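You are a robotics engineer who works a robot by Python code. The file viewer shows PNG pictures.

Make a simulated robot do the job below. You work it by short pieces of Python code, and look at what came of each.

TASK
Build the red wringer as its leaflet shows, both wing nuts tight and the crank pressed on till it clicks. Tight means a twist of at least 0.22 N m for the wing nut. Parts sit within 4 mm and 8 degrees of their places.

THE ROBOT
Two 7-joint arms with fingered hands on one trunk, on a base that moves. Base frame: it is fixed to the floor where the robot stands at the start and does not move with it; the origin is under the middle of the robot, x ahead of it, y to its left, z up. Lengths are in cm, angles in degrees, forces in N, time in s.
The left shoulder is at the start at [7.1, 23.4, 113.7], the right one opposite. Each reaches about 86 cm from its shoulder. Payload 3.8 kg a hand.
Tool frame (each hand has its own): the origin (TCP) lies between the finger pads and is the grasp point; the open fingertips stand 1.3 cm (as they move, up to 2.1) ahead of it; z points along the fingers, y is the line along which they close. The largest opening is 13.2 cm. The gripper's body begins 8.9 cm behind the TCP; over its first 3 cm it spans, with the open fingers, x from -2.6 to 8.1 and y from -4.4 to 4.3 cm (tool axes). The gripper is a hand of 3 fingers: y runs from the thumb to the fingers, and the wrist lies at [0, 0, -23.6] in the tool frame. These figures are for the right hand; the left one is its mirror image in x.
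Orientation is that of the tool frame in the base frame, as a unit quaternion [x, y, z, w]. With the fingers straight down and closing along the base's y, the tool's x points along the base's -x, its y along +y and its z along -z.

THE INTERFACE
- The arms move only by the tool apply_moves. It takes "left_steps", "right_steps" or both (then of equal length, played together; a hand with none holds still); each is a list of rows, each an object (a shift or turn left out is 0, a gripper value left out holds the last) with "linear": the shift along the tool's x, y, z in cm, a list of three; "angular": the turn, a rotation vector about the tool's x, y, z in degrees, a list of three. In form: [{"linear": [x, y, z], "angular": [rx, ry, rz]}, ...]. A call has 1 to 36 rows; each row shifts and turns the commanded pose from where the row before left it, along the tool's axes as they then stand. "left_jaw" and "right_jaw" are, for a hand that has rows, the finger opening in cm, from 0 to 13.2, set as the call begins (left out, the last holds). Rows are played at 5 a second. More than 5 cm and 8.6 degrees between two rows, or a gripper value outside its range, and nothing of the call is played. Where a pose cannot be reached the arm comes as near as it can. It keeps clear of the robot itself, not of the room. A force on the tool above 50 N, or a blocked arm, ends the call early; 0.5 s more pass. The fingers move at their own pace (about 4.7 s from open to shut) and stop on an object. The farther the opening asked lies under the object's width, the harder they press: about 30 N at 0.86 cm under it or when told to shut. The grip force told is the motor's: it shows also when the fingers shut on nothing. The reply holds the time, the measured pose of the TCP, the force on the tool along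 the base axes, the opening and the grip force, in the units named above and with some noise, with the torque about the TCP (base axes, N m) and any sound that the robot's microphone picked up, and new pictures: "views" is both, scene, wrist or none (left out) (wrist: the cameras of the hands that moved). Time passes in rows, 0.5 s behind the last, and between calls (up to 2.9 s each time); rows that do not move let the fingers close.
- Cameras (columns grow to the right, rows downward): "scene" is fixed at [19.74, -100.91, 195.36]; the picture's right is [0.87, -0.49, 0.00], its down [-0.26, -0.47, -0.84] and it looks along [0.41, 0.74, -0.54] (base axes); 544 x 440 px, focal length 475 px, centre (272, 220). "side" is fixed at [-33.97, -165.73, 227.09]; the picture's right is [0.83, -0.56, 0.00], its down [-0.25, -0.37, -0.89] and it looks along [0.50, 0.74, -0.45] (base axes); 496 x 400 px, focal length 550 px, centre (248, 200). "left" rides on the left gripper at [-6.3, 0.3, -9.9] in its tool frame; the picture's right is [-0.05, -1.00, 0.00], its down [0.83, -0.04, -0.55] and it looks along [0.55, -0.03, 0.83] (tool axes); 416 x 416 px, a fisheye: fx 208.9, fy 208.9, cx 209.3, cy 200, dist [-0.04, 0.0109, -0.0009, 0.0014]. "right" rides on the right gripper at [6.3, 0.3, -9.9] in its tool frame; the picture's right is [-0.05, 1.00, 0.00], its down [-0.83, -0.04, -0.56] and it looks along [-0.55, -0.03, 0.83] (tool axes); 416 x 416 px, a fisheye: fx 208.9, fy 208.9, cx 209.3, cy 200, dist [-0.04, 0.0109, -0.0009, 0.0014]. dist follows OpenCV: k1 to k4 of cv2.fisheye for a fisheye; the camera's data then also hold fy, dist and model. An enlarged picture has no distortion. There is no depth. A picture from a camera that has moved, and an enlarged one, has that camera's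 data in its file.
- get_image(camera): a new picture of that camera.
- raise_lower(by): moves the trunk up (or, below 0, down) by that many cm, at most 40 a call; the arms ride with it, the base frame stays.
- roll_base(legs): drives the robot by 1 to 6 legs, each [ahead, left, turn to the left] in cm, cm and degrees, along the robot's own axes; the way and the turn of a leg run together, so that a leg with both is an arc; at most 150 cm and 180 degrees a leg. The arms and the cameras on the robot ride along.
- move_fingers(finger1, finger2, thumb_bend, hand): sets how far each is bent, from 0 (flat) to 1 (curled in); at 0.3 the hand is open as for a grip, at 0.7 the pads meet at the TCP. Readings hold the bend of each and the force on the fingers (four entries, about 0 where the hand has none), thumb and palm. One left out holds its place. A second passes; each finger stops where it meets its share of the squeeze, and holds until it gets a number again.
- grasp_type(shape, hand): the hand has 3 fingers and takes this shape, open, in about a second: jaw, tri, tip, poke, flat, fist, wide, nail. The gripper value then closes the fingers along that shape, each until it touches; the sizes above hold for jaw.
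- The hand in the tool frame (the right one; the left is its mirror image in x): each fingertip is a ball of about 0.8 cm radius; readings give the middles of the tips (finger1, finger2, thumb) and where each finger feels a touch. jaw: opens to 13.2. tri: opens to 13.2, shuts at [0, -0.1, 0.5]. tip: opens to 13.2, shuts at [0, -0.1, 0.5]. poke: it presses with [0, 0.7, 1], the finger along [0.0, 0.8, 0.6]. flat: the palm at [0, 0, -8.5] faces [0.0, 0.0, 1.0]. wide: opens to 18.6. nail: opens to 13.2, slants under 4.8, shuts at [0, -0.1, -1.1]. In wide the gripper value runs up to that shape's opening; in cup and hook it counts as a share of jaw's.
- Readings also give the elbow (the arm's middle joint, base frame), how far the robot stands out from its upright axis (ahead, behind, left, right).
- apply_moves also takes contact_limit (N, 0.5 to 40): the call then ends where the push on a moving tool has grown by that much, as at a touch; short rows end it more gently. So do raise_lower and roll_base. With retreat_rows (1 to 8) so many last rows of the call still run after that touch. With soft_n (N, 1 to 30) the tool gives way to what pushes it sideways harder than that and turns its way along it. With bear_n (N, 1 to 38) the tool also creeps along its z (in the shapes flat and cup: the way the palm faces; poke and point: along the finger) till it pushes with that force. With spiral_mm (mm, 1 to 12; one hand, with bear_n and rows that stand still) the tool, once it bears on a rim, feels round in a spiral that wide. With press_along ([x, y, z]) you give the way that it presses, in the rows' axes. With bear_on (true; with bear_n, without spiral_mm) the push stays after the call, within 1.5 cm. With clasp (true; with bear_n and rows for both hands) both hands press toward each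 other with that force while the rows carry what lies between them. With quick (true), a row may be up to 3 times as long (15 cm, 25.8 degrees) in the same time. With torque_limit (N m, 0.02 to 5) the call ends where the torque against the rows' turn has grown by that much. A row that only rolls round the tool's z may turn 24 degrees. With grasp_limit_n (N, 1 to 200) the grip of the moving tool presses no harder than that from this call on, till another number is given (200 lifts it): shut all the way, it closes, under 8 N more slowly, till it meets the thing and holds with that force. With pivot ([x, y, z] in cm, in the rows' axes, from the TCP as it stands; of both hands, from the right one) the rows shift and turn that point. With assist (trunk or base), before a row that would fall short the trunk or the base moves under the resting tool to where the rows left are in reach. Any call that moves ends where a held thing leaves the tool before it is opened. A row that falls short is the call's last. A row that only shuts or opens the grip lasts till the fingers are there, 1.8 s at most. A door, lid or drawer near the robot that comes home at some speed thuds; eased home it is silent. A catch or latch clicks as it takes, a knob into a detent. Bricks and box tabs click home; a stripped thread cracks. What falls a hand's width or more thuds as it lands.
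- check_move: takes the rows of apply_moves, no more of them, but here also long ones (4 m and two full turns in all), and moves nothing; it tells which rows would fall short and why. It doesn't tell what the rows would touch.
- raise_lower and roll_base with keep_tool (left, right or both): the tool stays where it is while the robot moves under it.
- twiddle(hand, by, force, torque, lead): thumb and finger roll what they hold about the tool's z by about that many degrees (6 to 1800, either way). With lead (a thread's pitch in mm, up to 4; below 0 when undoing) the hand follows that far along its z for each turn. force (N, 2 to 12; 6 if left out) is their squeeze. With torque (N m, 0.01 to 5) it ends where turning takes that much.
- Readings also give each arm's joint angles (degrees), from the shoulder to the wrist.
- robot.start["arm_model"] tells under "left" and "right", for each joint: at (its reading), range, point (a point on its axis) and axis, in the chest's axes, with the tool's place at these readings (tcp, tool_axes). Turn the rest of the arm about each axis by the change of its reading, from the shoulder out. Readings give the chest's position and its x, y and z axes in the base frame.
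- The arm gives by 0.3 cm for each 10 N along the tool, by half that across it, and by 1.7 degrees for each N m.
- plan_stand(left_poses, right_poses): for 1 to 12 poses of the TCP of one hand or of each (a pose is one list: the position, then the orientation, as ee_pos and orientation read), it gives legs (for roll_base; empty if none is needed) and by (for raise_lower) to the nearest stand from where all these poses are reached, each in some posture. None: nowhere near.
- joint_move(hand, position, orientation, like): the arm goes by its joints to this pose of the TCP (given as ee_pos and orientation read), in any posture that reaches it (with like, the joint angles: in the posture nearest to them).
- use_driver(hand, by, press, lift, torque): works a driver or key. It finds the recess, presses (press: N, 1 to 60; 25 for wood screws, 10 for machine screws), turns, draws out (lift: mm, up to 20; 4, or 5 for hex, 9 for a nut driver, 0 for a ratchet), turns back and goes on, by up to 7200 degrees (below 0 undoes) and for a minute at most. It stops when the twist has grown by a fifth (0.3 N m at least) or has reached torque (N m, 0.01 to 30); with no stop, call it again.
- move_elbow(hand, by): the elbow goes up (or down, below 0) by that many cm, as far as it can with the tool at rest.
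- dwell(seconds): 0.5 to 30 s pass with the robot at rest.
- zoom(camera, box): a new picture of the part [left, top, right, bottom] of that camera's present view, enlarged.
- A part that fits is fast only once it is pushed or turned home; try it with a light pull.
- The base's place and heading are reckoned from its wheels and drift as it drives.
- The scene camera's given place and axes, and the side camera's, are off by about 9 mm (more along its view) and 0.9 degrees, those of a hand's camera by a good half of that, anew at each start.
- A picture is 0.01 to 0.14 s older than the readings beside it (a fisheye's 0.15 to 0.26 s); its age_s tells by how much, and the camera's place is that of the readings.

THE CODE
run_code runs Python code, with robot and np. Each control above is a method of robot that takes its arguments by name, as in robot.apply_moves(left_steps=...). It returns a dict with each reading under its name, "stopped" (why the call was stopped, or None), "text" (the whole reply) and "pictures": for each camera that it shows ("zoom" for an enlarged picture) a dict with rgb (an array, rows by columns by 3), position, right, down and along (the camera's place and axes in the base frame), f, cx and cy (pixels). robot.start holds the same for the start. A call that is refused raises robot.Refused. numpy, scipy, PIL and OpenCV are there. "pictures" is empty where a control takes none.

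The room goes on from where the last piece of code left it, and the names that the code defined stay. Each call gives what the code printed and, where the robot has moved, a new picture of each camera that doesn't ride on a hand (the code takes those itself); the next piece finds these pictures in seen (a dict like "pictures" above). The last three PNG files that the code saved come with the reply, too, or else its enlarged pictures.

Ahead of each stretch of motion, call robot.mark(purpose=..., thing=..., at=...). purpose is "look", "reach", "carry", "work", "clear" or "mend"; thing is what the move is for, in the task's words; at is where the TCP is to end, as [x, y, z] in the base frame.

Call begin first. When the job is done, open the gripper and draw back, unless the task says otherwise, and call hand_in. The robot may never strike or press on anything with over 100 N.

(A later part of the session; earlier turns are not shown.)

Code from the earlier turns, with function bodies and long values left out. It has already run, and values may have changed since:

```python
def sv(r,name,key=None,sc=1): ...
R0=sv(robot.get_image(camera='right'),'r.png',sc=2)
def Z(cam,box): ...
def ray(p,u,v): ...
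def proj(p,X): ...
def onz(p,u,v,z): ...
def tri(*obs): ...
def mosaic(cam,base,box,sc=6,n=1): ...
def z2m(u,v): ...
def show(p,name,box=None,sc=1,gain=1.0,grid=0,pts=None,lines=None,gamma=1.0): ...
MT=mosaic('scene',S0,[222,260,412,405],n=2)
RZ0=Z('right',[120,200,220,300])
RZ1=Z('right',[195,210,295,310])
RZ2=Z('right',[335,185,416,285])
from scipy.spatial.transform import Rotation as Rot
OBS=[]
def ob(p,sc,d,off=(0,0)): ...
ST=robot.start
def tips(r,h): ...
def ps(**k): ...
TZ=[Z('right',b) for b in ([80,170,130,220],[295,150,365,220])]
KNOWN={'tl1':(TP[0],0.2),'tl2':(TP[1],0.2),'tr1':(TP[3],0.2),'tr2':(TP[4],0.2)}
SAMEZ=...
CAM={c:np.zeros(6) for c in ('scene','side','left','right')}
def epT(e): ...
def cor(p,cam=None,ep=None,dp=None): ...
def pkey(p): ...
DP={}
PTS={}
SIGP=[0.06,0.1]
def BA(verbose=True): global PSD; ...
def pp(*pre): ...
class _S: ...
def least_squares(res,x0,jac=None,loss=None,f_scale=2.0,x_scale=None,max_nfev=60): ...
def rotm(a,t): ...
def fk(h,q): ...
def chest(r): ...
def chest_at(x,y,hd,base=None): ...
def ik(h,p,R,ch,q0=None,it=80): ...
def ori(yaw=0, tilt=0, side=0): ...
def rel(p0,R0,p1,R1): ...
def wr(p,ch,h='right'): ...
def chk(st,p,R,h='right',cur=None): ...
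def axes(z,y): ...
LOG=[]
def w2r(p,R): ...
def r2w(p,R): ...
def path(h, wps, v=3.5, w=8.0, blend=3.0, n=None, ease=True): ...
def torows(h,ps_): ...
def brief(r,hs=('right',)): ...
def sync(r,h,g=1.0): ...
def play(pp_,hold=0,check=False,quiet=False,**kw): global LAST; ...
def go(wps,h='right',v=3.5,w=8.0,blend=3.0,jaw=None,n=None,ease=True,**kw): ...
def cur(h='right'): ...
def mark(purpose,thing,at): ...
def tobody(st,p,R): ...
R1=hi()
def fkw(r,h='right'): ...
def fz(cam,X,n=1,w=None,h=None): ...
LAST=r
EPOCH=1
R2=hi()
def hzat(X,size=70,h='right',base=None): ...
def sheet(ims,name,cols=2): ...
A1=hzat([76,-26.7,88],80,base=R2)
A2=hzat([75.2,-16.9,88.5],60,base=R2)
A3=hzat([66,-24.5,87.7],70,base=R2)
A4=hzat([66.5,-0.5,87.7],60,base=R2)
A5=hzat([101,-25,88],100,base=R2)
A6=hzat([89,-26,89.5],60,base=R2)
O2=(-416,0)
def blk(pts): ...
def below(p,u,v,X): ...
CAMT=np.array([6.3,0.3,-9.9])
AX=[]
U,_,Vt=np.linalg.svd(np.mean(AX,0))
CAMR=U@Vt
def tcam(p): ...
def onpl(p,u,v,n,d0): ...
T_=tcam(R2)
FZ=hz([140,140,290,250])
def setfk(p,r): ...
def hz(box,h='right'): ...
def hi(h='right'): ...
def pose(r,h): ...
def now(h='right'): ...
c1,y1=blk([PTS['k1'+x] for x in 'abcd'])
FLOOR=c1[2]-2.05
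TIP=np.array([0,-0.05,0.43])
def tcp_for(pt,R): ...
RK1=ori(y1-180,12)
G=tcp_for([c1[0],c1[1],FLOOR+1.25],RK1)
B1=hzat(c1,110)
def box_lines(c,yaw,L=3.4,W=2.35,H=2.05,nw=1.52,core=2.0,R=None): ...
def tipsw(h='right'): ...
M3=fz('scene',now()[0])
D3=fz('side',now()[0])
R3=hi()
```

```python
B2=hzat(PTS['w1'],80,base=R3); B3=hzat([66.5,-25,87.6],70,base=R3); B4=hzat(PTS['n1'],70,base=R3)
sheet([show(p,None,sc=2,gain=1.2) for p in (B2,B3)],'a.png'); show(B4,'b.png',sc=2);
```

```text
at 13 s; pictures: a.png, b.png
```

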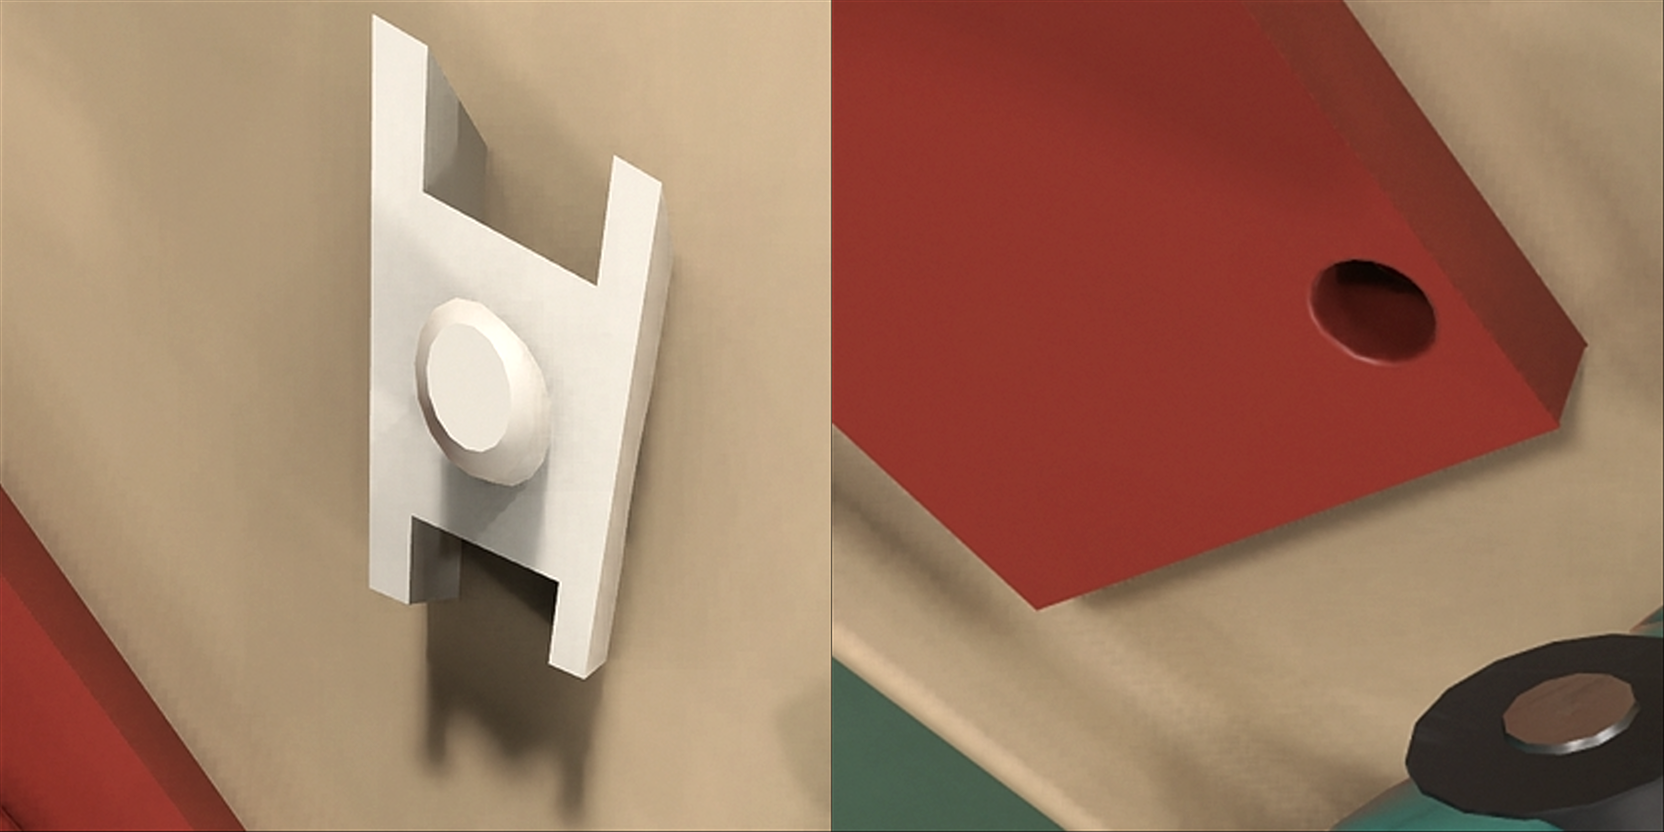

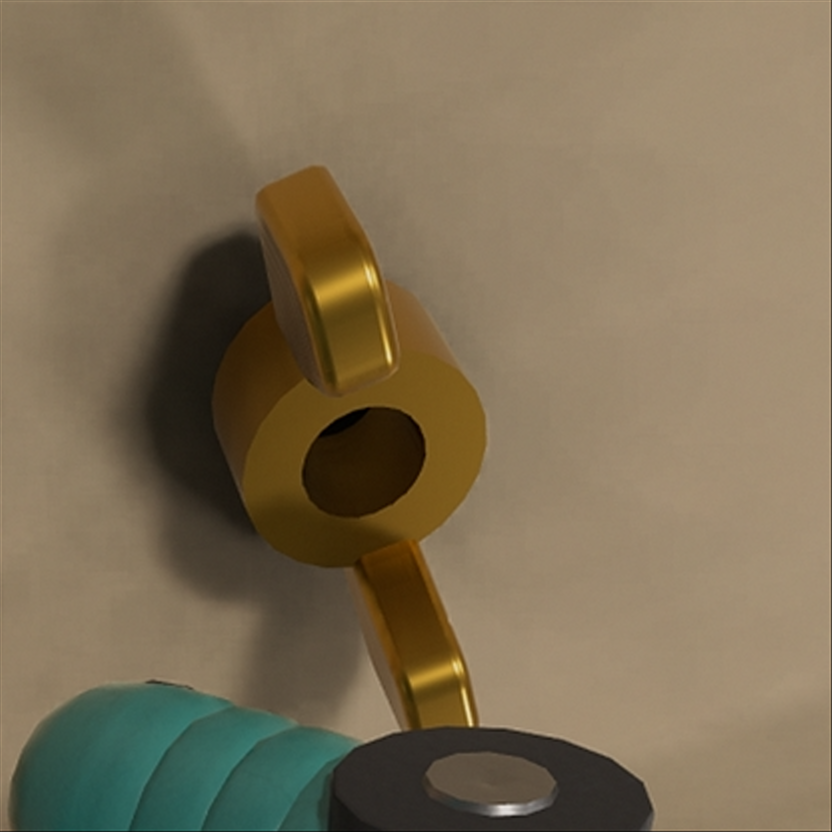

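```python
ob(B2,2,dict(w1a=(373,14),w1b=(661,184),w1c=(584,679),w1d=(369,586),w1=(469,388))); ob(B3,2,dict(h2=(1372,314),b3=(1559,427),b4=(1036,609),b3lo=(1587,345)),O2); ob(B4,2,dict(n1=(364,463)))
ob(B1,2.5,dict(j1a=(219,527),j1b=(513,518),j1c=(521,826),j1alo=(242,381),j1blo=(509,373)))
ob(M3,2.5,dict(j1a=(471,720),j1b=(595,713),j1c=(618,857),j1d=(490,866),vr3=(533,587),vr1=(769,512),vr2=(801,590))); ob(D3,2.5,dict(j1a=(464,633),j1b=(555,624),j1c=(575,708),j1d=(483,716),vr3=(512,525),vr2=(701,517)))
for i,t in enumerate(tips(LAST,'right')): KNOWN['vr%d'%(i+1)]=(t,0.12,1)
SAMEZ[4]+=['j1a','j1b','j1c','j1d']
BA(); pp('j','w1','b3','n1','st'); print({k[1]:v.round(2) for k,v in DP.items()})
print(below(B1,242/2.5,381/2.5,PTS['j1a']),below(B1,509/2.5,373/2.5,PTS['j1b']))
c1,y1=blk([PTS['j1'+x] for x in 'abcd']); print(c1,y1)
show(cor(B1),'a.png',sc=2,lines=box_lines(c1,y1)[:12],pts=tipsw());
```

```text
cost 581.2 639 351
  res sp1 ('right', np.float64(29.05)) [0.7 1.8]
  res k1a ('right', np.float64(29.05)) [ 2.3 -1. ]
  res j1a ('right', np.float64(76.34)) [-38.8   1.1]
  res j1b ('right', np.float64(76.34)) [-44.4   1.1]
  res j1c ('right', np.float64(76.34)) [-55.1   1.1]
  res j1a ('scene', np.float64(19.74)) [ 3.6 -1.8]
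  res j1b ('scene', np.float64(19.74)) [ 3.5 -3.5]
  res j1c ('scene', np.float64(19.74)) [ 1.7 -1.5]
  res j1a ('side', np.float64(-33.97)) [ 3.9 -0.3]
  res j1b ('side', np.float64(-33.97)) [ 2.7 -0.6]
  res j1c ('side', np.float64(-33.97)) [ 3.  -0.7]
  res j1d ('side', np.float64(-33.97)) [ 1.9 -0.9]
scene [-0.1  -0.19 -1.62 -0.71 -0.1   0.79] [0.18 0.2  0.28 0.07 0.08 0.07]
side [ 0.24 -0.31  0.31  0.37 -0.22  0.29] [0.29 0.29 0.45 0.07 0.08 0.07]
left [ 0.11 -0.09  0.68  0.81 -0.67  0.01] [0.2  0.19 0.18 0.27 0.19 0.18]
right [-0.26  0.1  -0.63  0.03 -0.54  0.25] [0.08 0.09 0.07 0.09 0.09 0.11]
ep 1 [0.04 0.83 0.45] [0.15 0.15 0.12]
b3 [ 68.44 -25.79  87.77] [0.1  0.11 0.09]
b3lo [ 68.46 -25.77  86.65] [0.1  0.11 0.09]
j1a [ 70.18 -25.95  87.78] [0.11 0.12 0.09]
j1b [ 72.39 -26.86  87.71] [0.11 0.12 0.09]
j1c [ 70.71 -30.05  87.85] [0.11 0.12 0.09]
j1d [ 68.16 -29.34  88.29] [0.1  0.12 0.09]
n1 [ 78.14 -27.03  87.82] [0.11 0.12 0.09]
st1 [ 63.09  40.87 108.8 ] [0.16 0.31 0.19]
st2 [ 65.56  17.68 108.81] [0.15 0.27 0.19]
w1 [ 74.86 -17.12  89.95] [0.1  0.11 0.09]
w1a [ 75.13 -15.1   88.79] [0.1  0.11 0.09]
w1b [ 76.85 -16.65  88.8 ] [0.11 0.11 0.09]
w1c [ 74.63 -19.18  88.81] [0.1  0.11 0.09]
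w1d [ 72.87 -17.61  88.78] [0.1  0.11 0.09]
{np.float64(48.37): array([-0.  , -0.  , -0.01,  0.02, -0.02, -0.01]), np.float64(29.05): array([ 0.01, -0.01,  0.01, -0.02, -0.02, -0.01]), np.float64(74.61): array([ 0.02,  0.04, -0.03,  0.03, -0.01,  0.07]), np.float64(76.34): array([-0.01, -0.01,  0.04, -0.03, -0.04, -0.07])}
[ 70.81 -26.42  85.06] [ 73.29 -27.21  85.36]
[ 70.35941485 -28.04982183  87.90522019] 64.83622873324423
at 13 s; pictures: a.png
```

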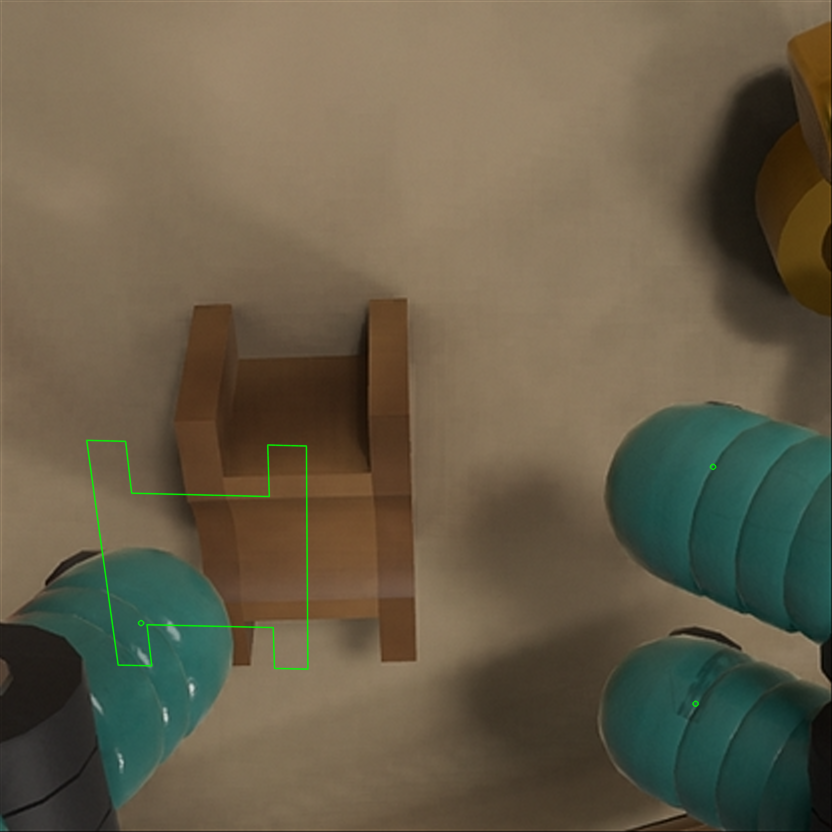

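```python
OBS[:]=[o for o in OBS if not o[0].startswith('j1')]
for n in list(PTS):
    if n.startswith('j1'): PTS.pop(n)
BA(); pp('w1','b3','n1','st','k1')
def wait(s=0.5):
    global LAST
    r=robot.dwell(seconds=s); LAST=r; brief(r); return r
r=wait(1.0)
M3b=fz('scene',[71,-28,89]); D3b=fz('side',[71,-28,89]); B1=hzat([70.5,-28.5,88],120)
show(M3b,'a.png',sc=2.5); show(D3b,'b.png',sc=2.5); show(B1,'c.png',sc=2.5);
```

```text
cost 71.7 613 339
  res k1a ('right', np.float64(29.05)) [ 1.9 -0. ]
scene [-0.16 -0.17 -1.72 -0.67 -0.07  0.72] [0.18 0.2  0.28 0.07 0.08 0.07]
side [ 0.09 -0.19  0.19  0.41 -0.19  0.22] [0.29 0.29 0.45 0.07 0.08 0.07]
left [ 0.07 -0.07  0.67  0.89 -0.66  0.02] [0.2  0.19 0.18 0.28 0.19 0.18]
right [-0.23  0.13 -0.65  0.05 -0.53  0.2 ] [0.08 0.09 0.07 0.09 0.09 0.11]
ep 1 [0.06 0.85 0.55] [0.15 0.15 0.12]
b3 [ 68.54 -25.78  87.77] [0.1  0.11 0.09]
b3lo [ 68.55 -25.76  86.63] [0.1  0.11 0.09]
k1a [ 73.01 -24.81  88.73] [0.1  0.11 0.09]
k1b [ 75.19 -25.64  88.73] [0.11 0.12 0.09]
k1c [ 74.07 -28.85  88.77] [0.11 0.12 0.09]
k1d [ 71.86 -28.09  88.8 ] [0.1  0.12 0.09]
n1 [ 78.25 -26.99  87.82] [0.11 0.12 0.09]
st1 [ 63.11  40.96 108.81] [0.16 0.31 0.19]
st2 [ 65.59  17.75 108.81] [0.15 0.27 0.19]
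w1 [ 74.94 -17.09  89.97] [0.1  0.11 0.09]
w1a [ 75.21 -15.07  88.79] [0.1  0.11 0.09]
w1b [ 76.93 -16.61  88.8 ] [0.11 0.11 0.09]
w1c [ 74.72 -19.15  88.8 ] [0.1  0.11 0.09]
w1d [ 72.95 -17.59  88.78] [0.1  0.11 0.09]
t 14.0 right pos [ 73.66 -26.82  91.49] err [0.01 0.12 0.07] [ 0.4  0.  -0.1] F [-1.3, -0.7, 0.7] T [-0.02, 0.0, -0.03] w 3.28 gf 0.0 ff [0.0, 0.0, 0.1, 0.0, 0.0, 0.0]
   q [85.7, 118.4, -77.9, 118.6, 98.8, -81.9, 64.3] tips [[1.16, 2.41, 0.56], [-1.18, 2.37, 0.41], [0.02, -2.63, 0.37]] chest [26.34, 7.34, 112.33]
   extra {'left_mean force': [0.21, -0.14, 0.05], 'right_mean force': [-0.23, -0.18, -0.16], 'stops so far': 1}
at 14 s; pictures: scene, side, a.png, b.png, c.png
```

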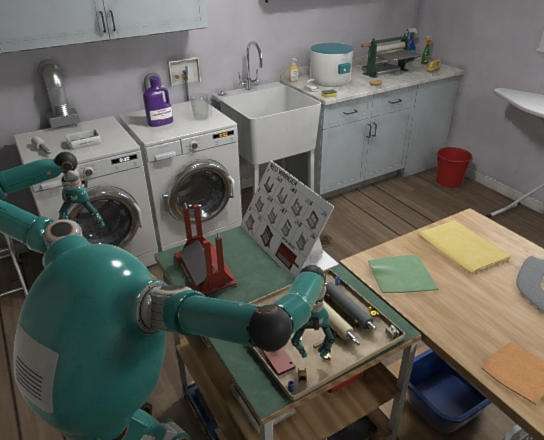

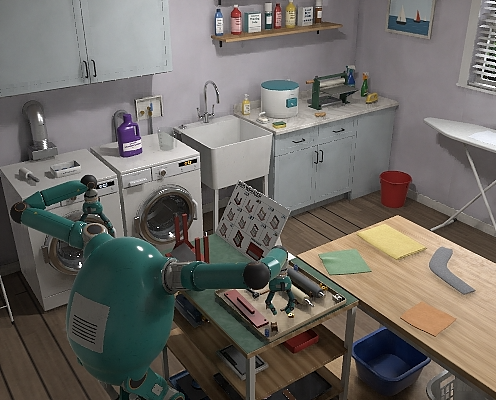

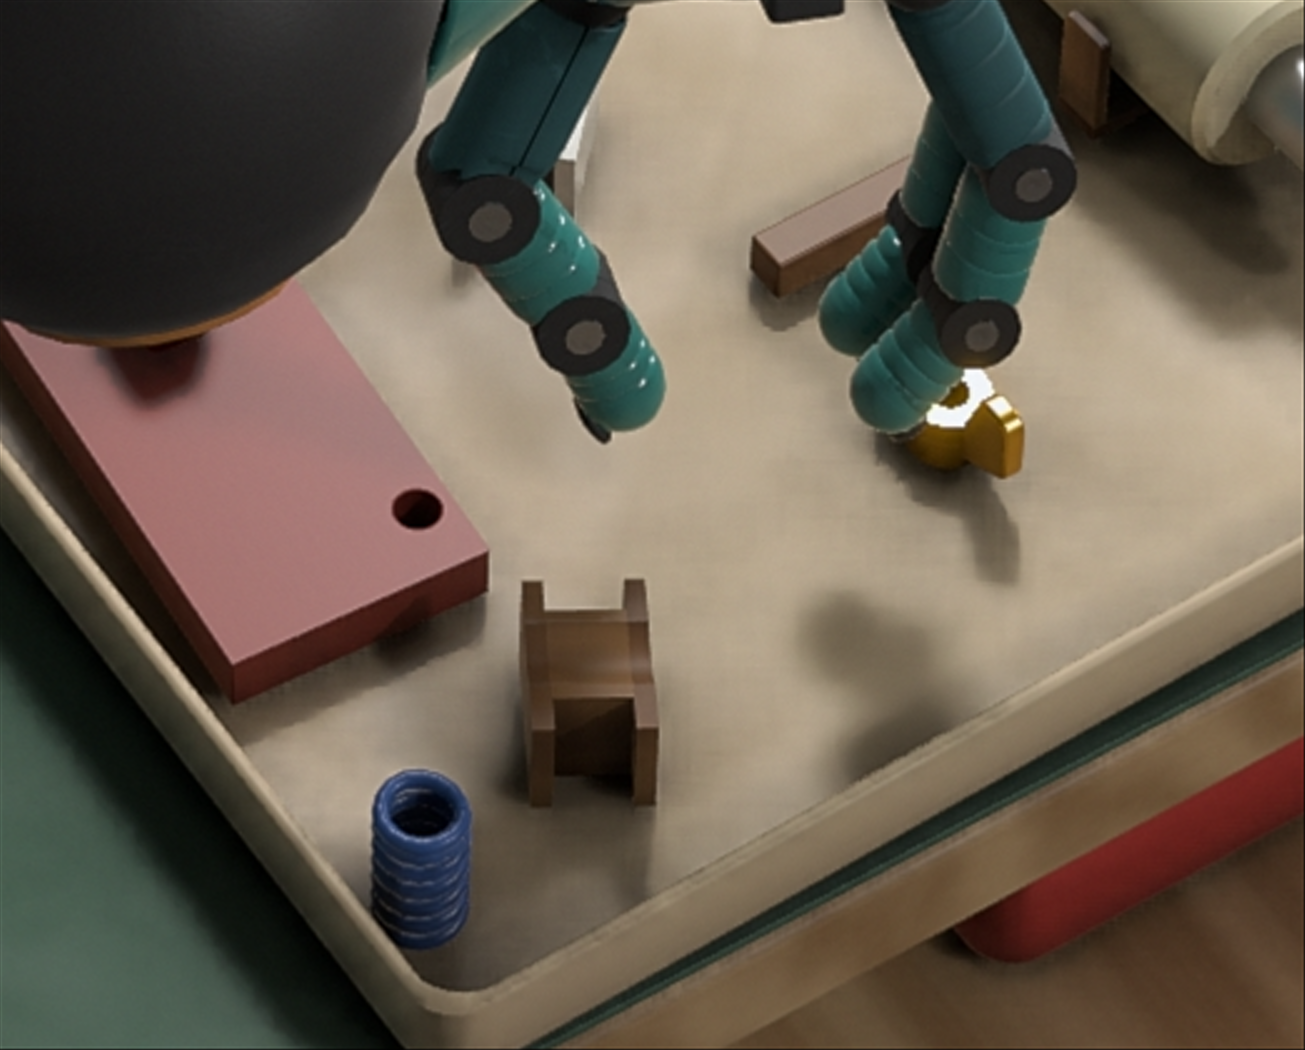

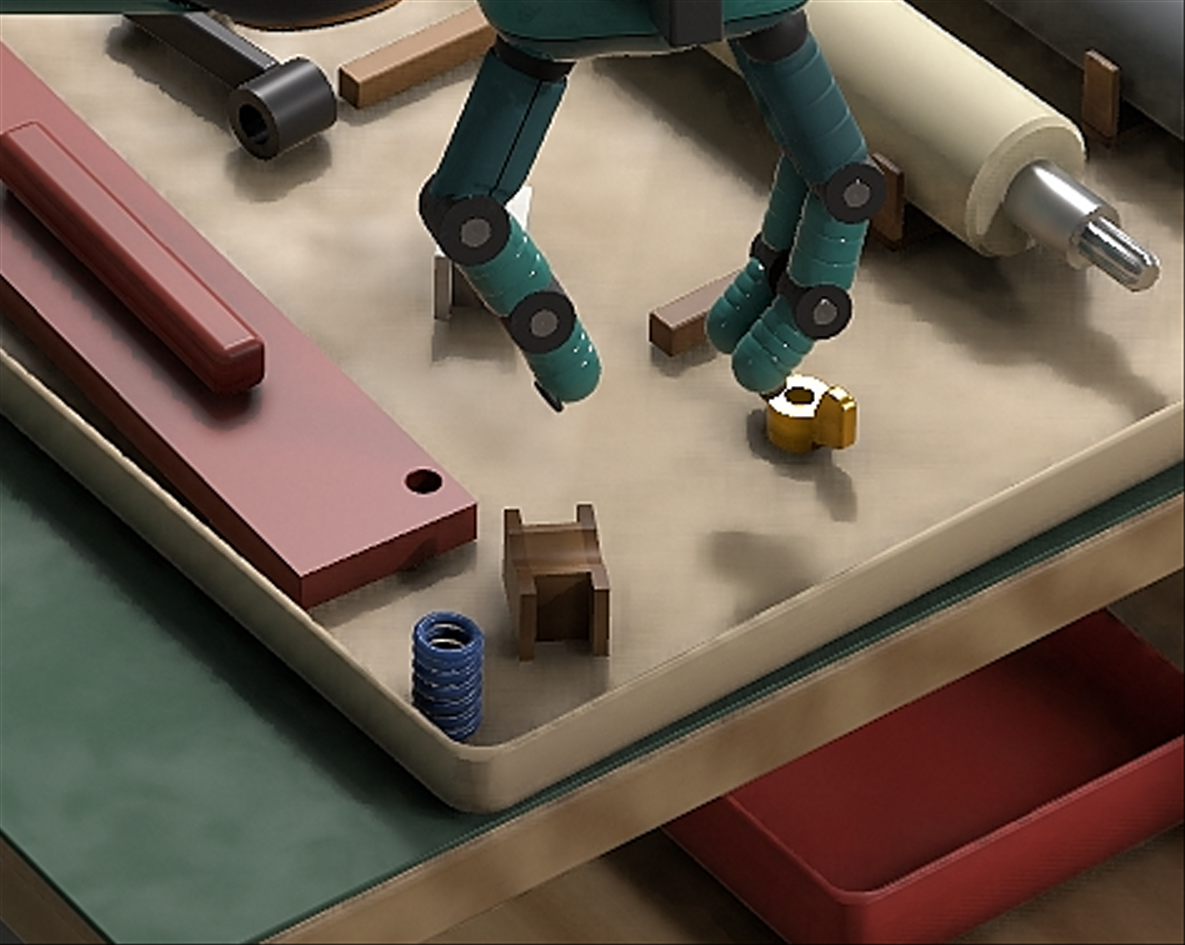

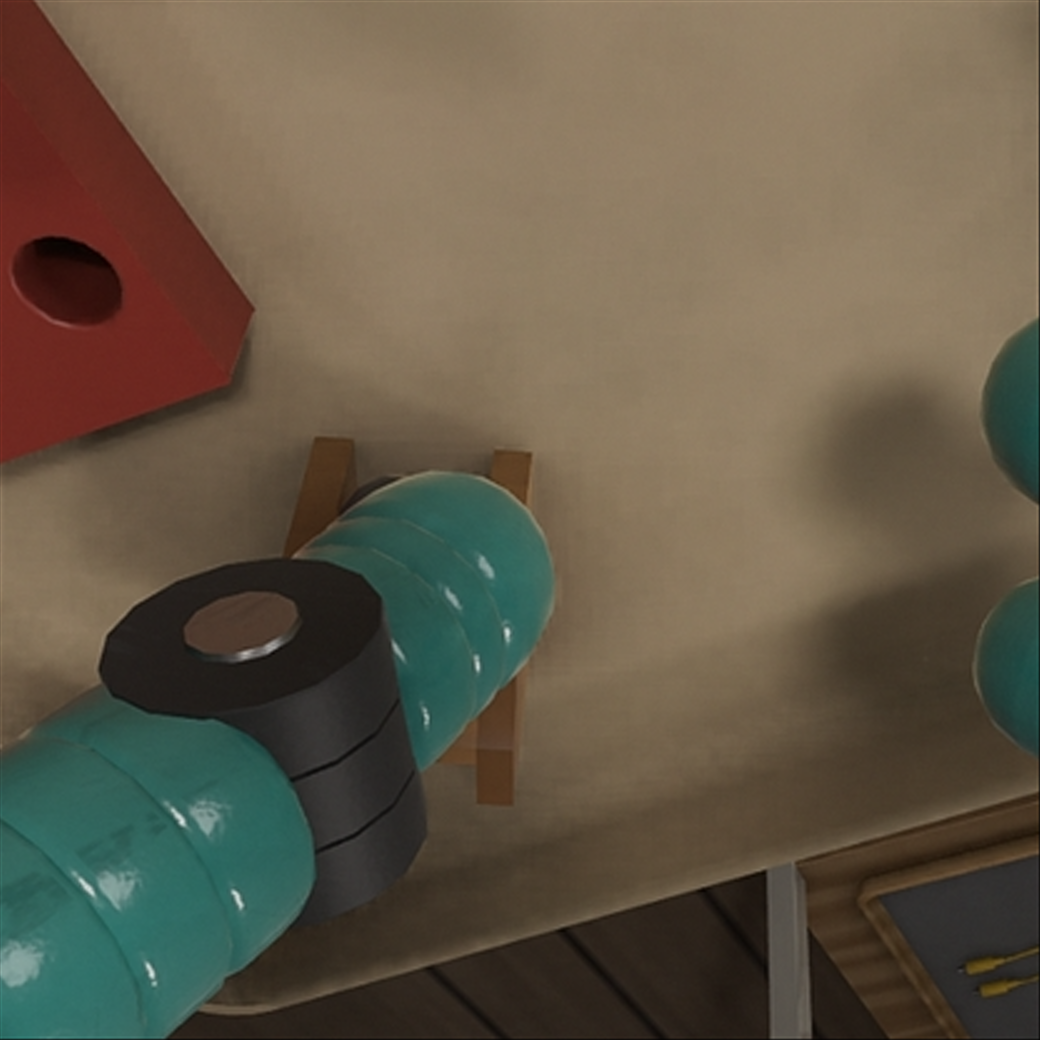

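```python
ZB=np.mean([PTS['k1'+x][2] for x in 'abcd']); FLOOR=ZB-2.05
def quad(p,sc,uv,z,off=(0,0)):
    C=cor(p); return [onz(C,u/sc+off[0],v/sc+off[1],z) for u,v in uv]
qa=quad(M3b,2.5,[(521,581),(644,578),(659,728),(530,731)],ZB); qb=quad(D3b,2.5,[(503,510),(593,504),(610,589),(519,597)],ZB)
print(blk(qa),blk(qb)); print(np.round(qa,2)); print(np.round(quad(B1,2.5,[(315,437),(532,452)],FLOOR),2),np.round(quad(B1,2.5,[(513,805)],ZB),2))
c1,y1=blk(qa); RK1=ori(y1-180,12); G=tcp_for([c1[0],c1[1],FLOOR+1.25],RK1)
print(G+RK1.apply(LAST['right_fingertips']),PTS['b3'],PTS['b4'],PTS['sp1'])
```

```text
(array([ 68.42079454, -29.38546544,  88.75555666]), np.float64(61.292487966438244)) (array([ 68.39766907, -29.42356211,  88.75555666]), np.float64(61.69537438317459))
[[ 68.23 -27.34  88.76]
 [ 70.26 -28.44  88.76]
 [ 68.64 -31.44  88.76]
 [ 66.56 -30.31  88.76]]
[[ 68.22 -27.27  86.71]
 [ 70.26 -28.37  86.71]] [[ 68.56 -31.47  88.76]]
[[ 71.11045302 -29.59562088  87.58721991]
 [ 69.99091973 -31.55657933  88.22045541]
 [ 66.17330882 -28.11809243  88.01008729]] [ 68.53603017 -25.78126219  87.76658959] [ 62.9778685  -25.62106581  87.79070742] [ 63.62927186 -31.24760759  89.51417154]
at 14 s; pictures: none, as the robot has not moved
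```

```python
mark('reach','first brown bearing block',G)
r=go([(G+[0,0,2.6],RK1)],v=2,w=5,quiet=True)
r=go([(G,RK1)],v=0.8,contact_limit=5)
B1=hzat(c1,130); show(cor(B1),'a.png',sc=2.5,lines=box_lines(c1,y1)[:12],pts=tipsw());
```

```text
t 16.5 right pos [ 68.5  -29.26  88.42] err [-0.01  0.07  0.04] [ 0.1  0.  -0.1] F [-0.7, -0.1, -0.9] T [-0.01, 0.0, -0.03] w 3.28 gf 0.0 ff [0.1, 0.0, 0.1, 0.0, 0.0, 0.0]
   q [83.6, 125.4, -85.4, 126.1, 96.7, -74.0, 72.5] tips [[1.16, 2.41, 0.56], [-1.18, 2.37, 0.41], [0.02, -2.63, 0.37]] chest [26.34, 7.34, 112.34]
   extra {"right joints allow a turn about the tool's z of": [100.0, -240.0], 'stops so far': 1}
at 16 s; pictures: scene, side, a.png
```

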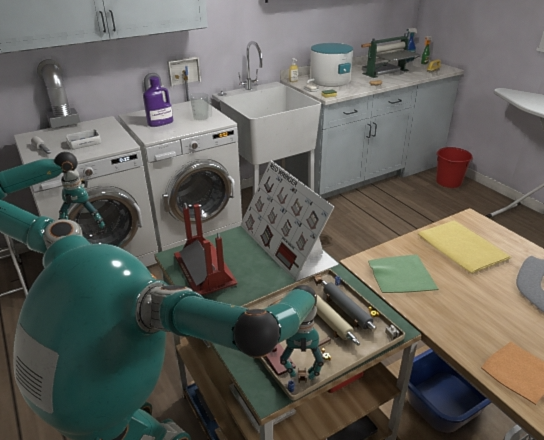

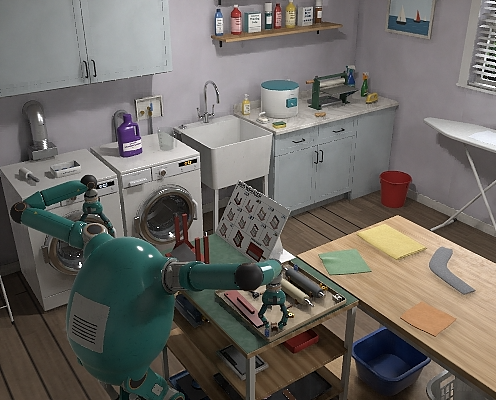

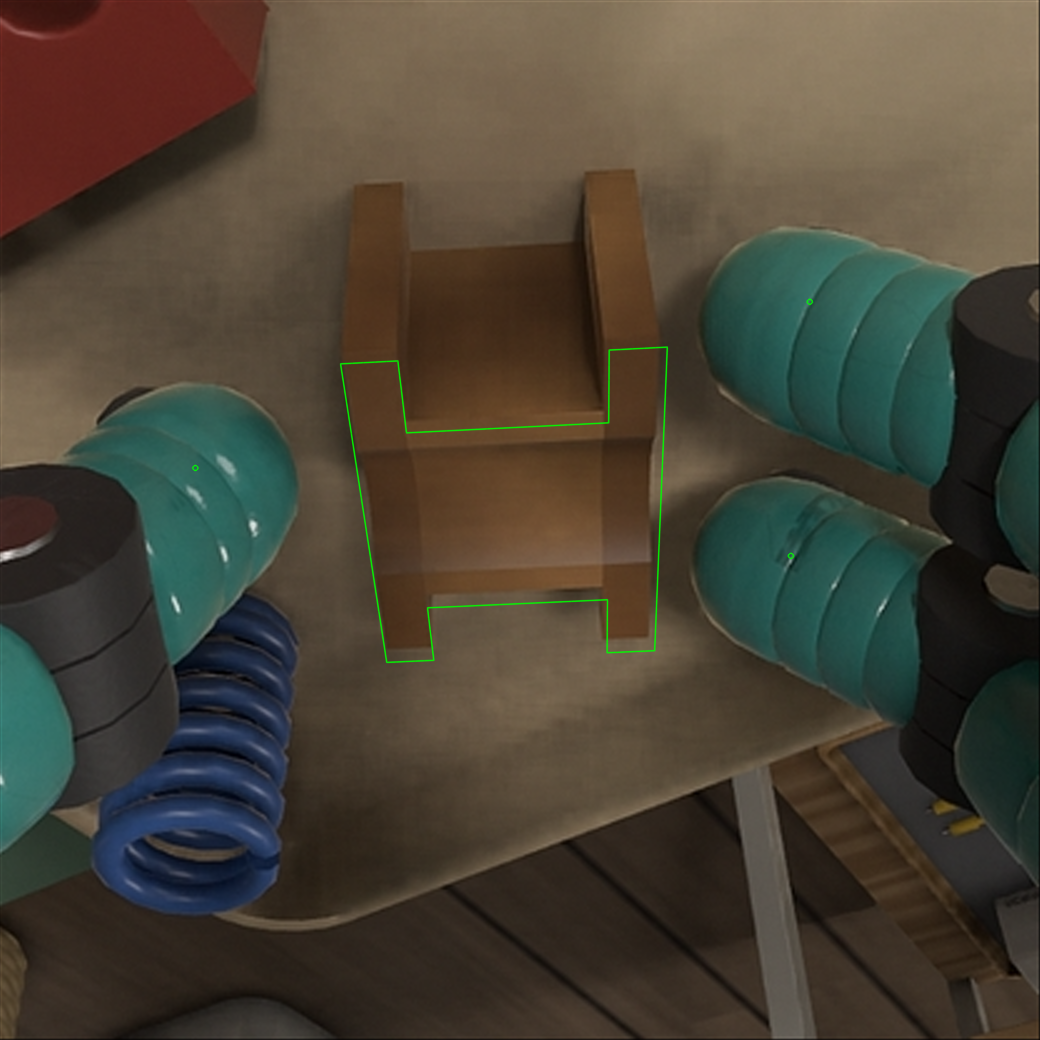

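```python
r=go([],jaw=1.2,hold=2,grasp_limit_n=15)
def frame_fit():
    a=(PTS['pR1a']+PTS['pR1b']+PTS['pR2a']+PTS['pR2b'])/4; b=(PTS['pL1a']+PTS['pL1b']+PTS['pL2a']+PTS['pL2b'])/4
    d=b-a; yaw=np.degrees(np.arctan2(d[1],d[0]))-90; u=d/np.linalg.norm(d); return a+0.68*u,b+0.68*u,yaw
SR,SL,FY=frame_fit(); print(SR,SL,FY,np.linalg.norm(SL-SR))
RP=ori(FY,12); PA=tcp_for(SR+[0,0,1.25+2.6],RP)
W=[(G+[0,0,6],RK1),([72,-15,103],ori(-90,6)),([70,4,112],ori(-40,8)),(PA,RP)]
go(W,check=True,blend=5)
B1=hzat(c1,130); show(cor(B1),'a.png',sc=2.5);
```

```text
t 17.6 right pos [ 68.48 -29.25  88.43] err [-0.02  0.08  0.05] [ 0.1 -0.  -0.1] F [0.2, -0.7, -0.2] T [0.0, 0.0, 0.02] w 1.95 gf 15.3 ff [6.5, 6.4, 0.1, 0.0, 13.1, 0.0]
   q [83.6, 125.5, -85.4, 126.2, 96.7, -73.9, 72.5] tips [[1.17, 1.83, 0.55], [-1.2, 1.86, 0.51], [0.05, -1.57, 0.31]] chest [26.34, 7.34, 112.34]
   extra {'left_mean force': [0.31, 0.03, 0.23], 'right_mean force': [-0.13, -0.06, 0.01], 'right_touch': [[1.16, 1.34, 0.46], [-1.2, 1.34, 0.48], [0.0, -0.99, 0.37]], "right joints allow a turn about the tool's z of": [100.0, -240.0], 'stops so far': 1}
[ 63.55005249  17.89767919 106.77450259] [ 65.14482298  40.79329744 106.77861991] -3.984442552881518 22.951092456017303
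{'right_steps': 19} every row is in reach
right fingertips at the last pose, as now bent (base frame): [[62.5, 19.2, 110.3], [64.8, 19.0, 110.8], [63.4, 15.6, 110.6]]
at 18 s; pictures: scene, side, a.png
```

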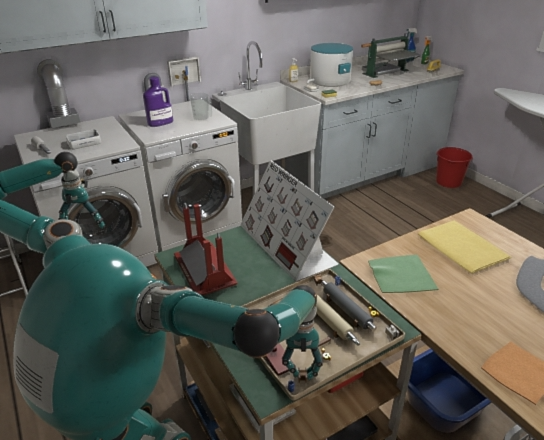

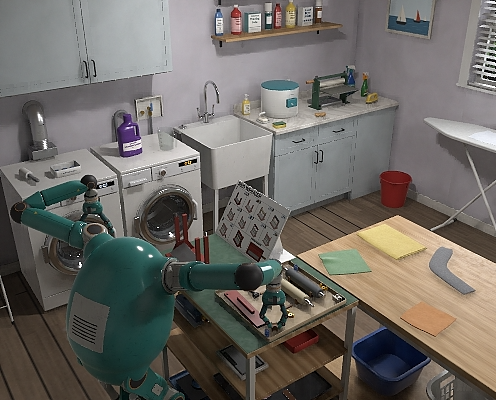

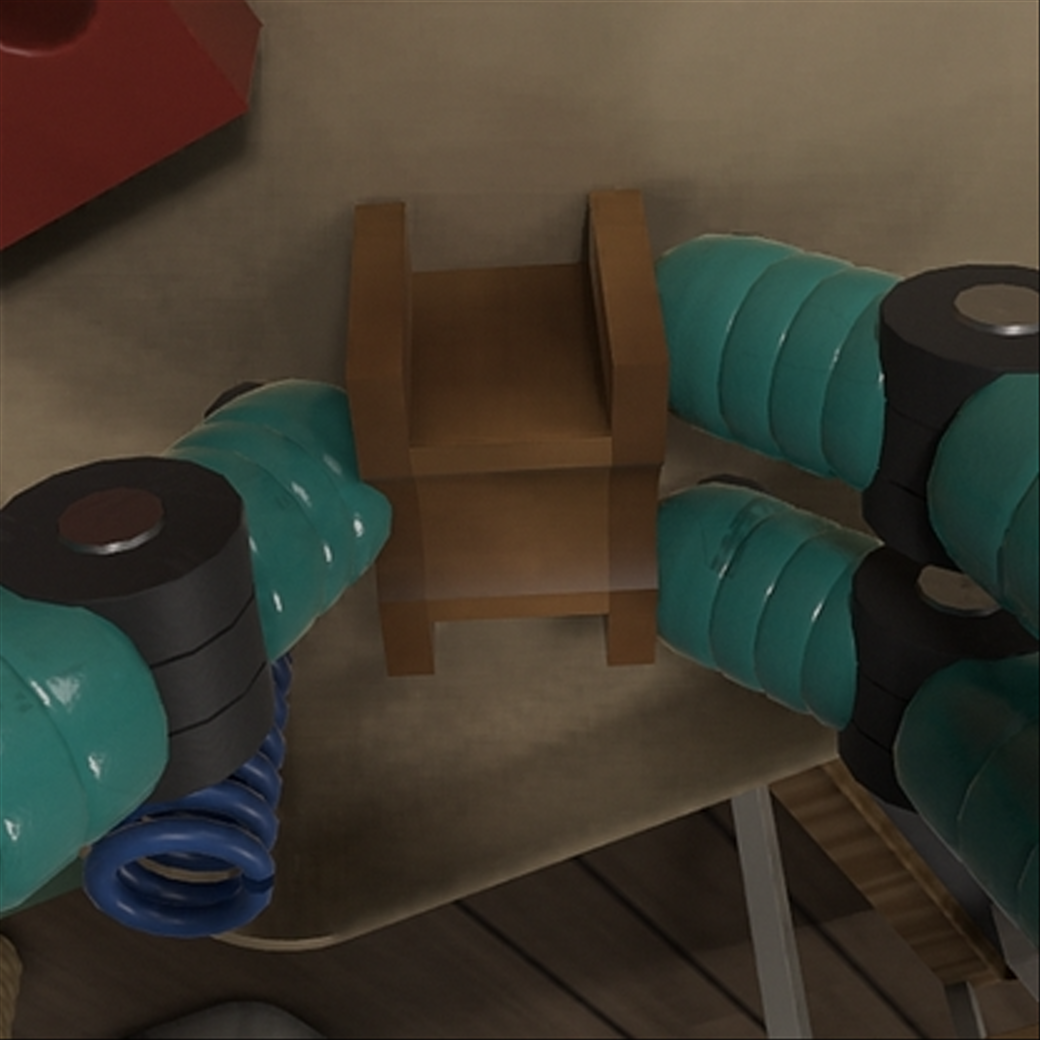

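```python
mark('carry','first brown bearing block',SR-[0,0,7.5])
W=[(G+[0,0,6],RK1),([72,-15,103],ori(-90,6)),([70,4,113],ori(-40,8)),(PA+[0.5,-3,1.5],ori(FY-8,12)),(PA,RP)]
r=go(W,blend=5)
R4=hi(); C1=hzat(SR+[0,0,2],130,base=R4)
def FR(x,y,z,o=None):
    return (SR if o is None else o)+Rot.from_euler('z',FY,degrees=True).apply([x,y,z])
def post_lines(o,dz=4):
    L=[]
    for s in(-1,1):
        c=[(1.08*s,.7),(3.02*s,.7),(3.02*s,-.7),(1.08*s,-.7)]
        for i in range(4): L+=[(FR(*c[i],0,o),FR(*c[(i+1)%4],0,o))]
    return L
show(cor(C1),'a.png',sc=2.5,lines=post_lines(SR),gain=1.2); show(R4,'b.png',sc=2); M4=fz('scene',SR+[0,0,2]); show(M4,'c.png',sc=2.5,gain=1.3);
```

```text
t 22.1 right pos [ 63.48  17.98 111.15] err [0.01 0.03 0.1 ] [ 0.  -0.3 -0.1] F [0.2, 0.0, -0.8] T [-0.01, -0.03, -0.02] w 1.96 gf 15.2 ff [6.6, 6.6, 0.0, 0.0, 13.3, 0.0]
   q [133.7, 51.9, -70.9, 109.5, 110.3, -101.6, 26.6] tips [[1.17, 1.83, 0.55], [-1.2, 1.86, 0.51], [0.03, -1.62, 0.27]] chest [26.34, 7.33, 112.35]
   extra {'right_touch': [[1.2, 1.32, 0.45], [-1.22, 1.28, 0.45], [0.12, -1.0, 0.33]], "right joints allow a turn about the tool's z of": [160.0, -200.0], 'stops so far': 1}
at 22 s; pictures: scene, side, a.png, b.png, c.png
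```

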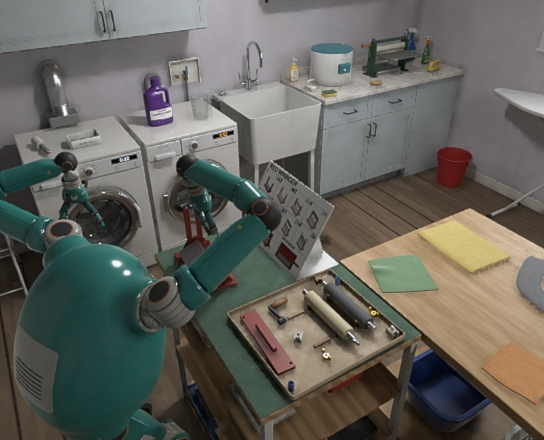

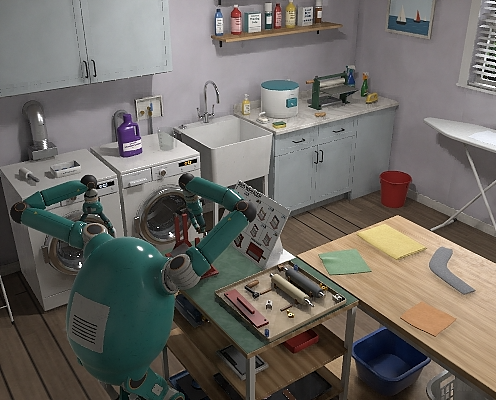

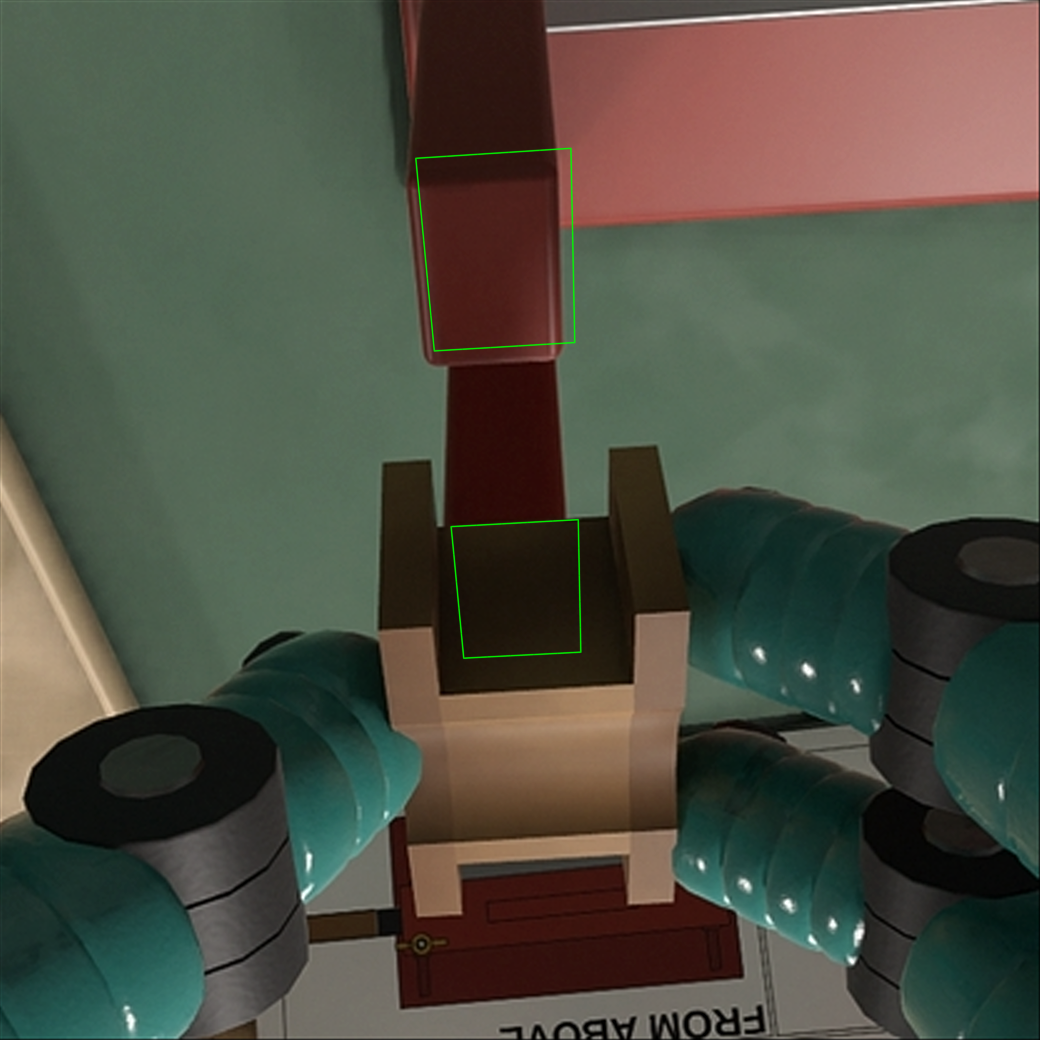

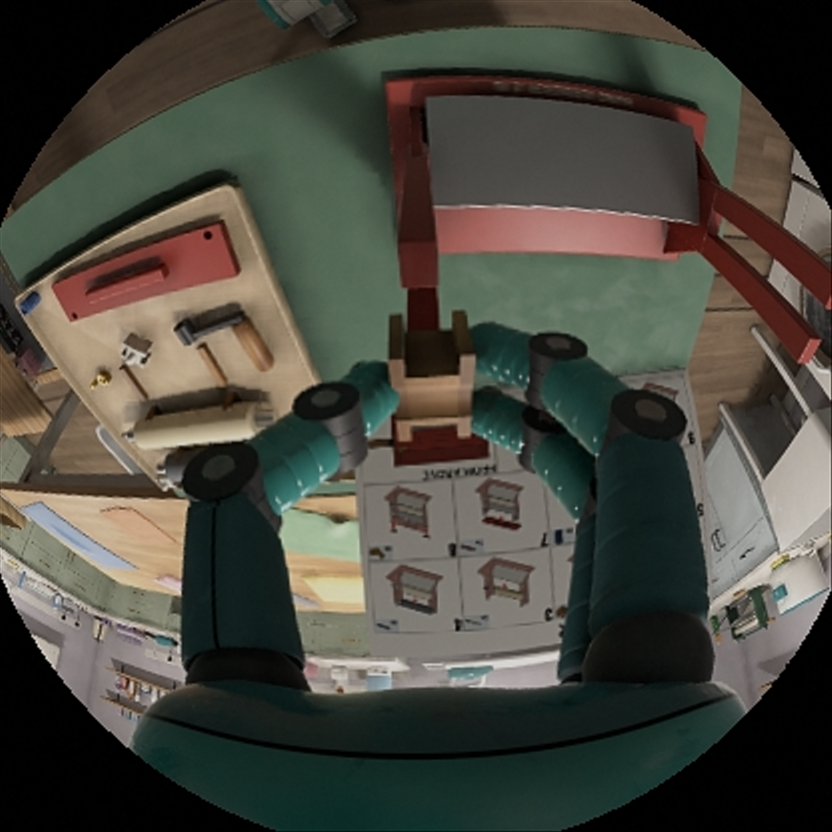

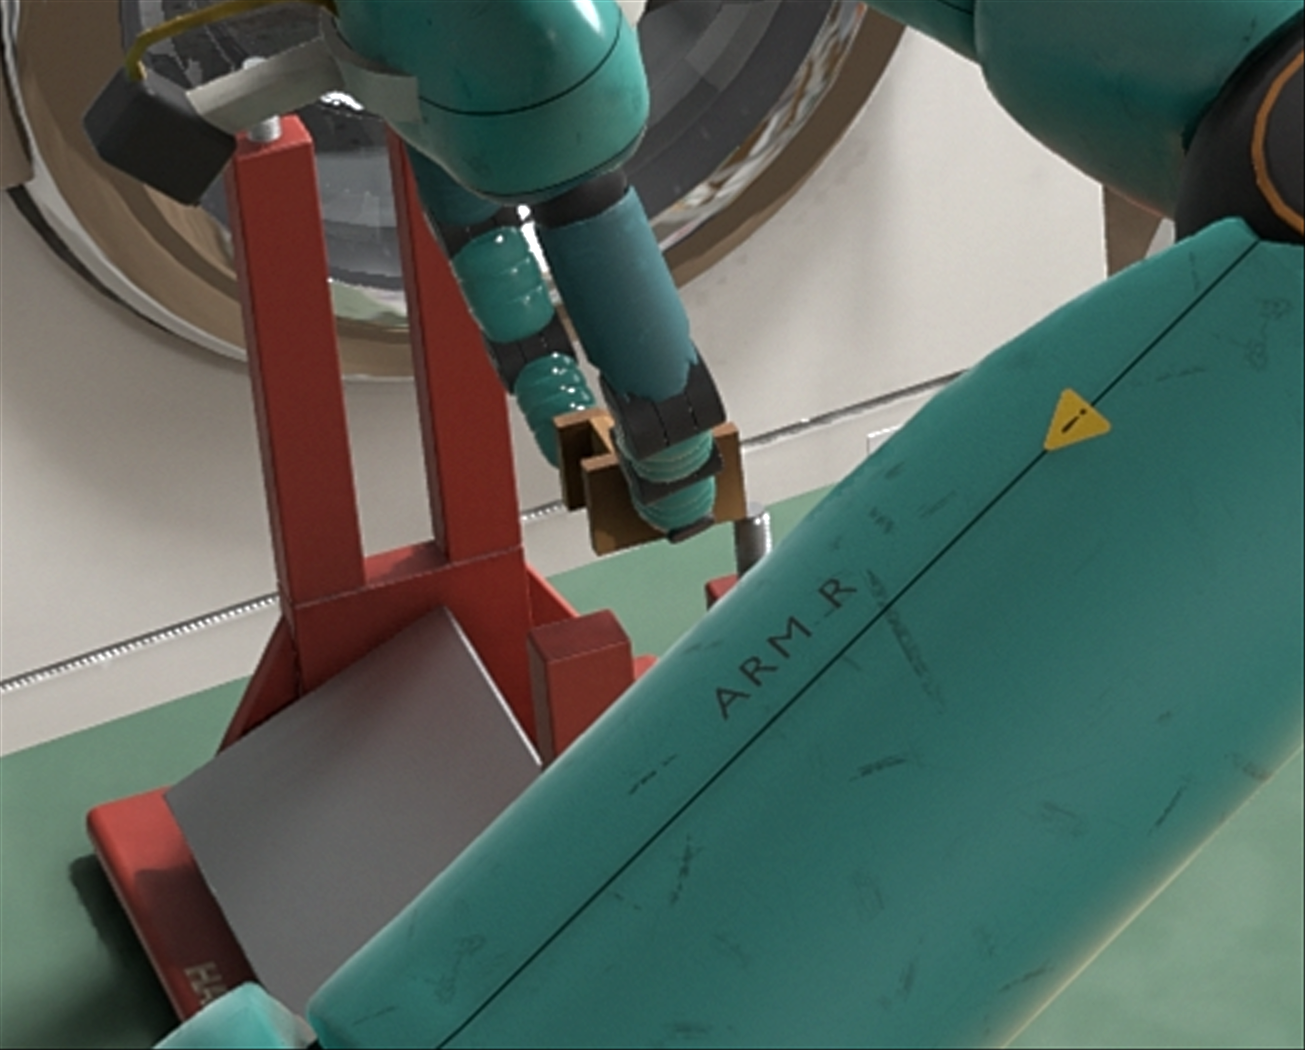

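```python
C2=hzat(SL-[0,0,5],100,base=R4); C3=hzat([66.5,-1,87.8],60,base=R4); C4=hzat([57.5,29,89],170,base=R4)
sheet([show(p,None,sc=2,gain=1.3) for p in (C2,C3)],'a.png'); show(C4,'b.png',sc=2.5,gain=1.3); show(M4,'c.png',box=[200,150,320,280],sc=8,gain=1.4);
```

```text
at 22 s; pictures: a.png, b.png, c.png
```

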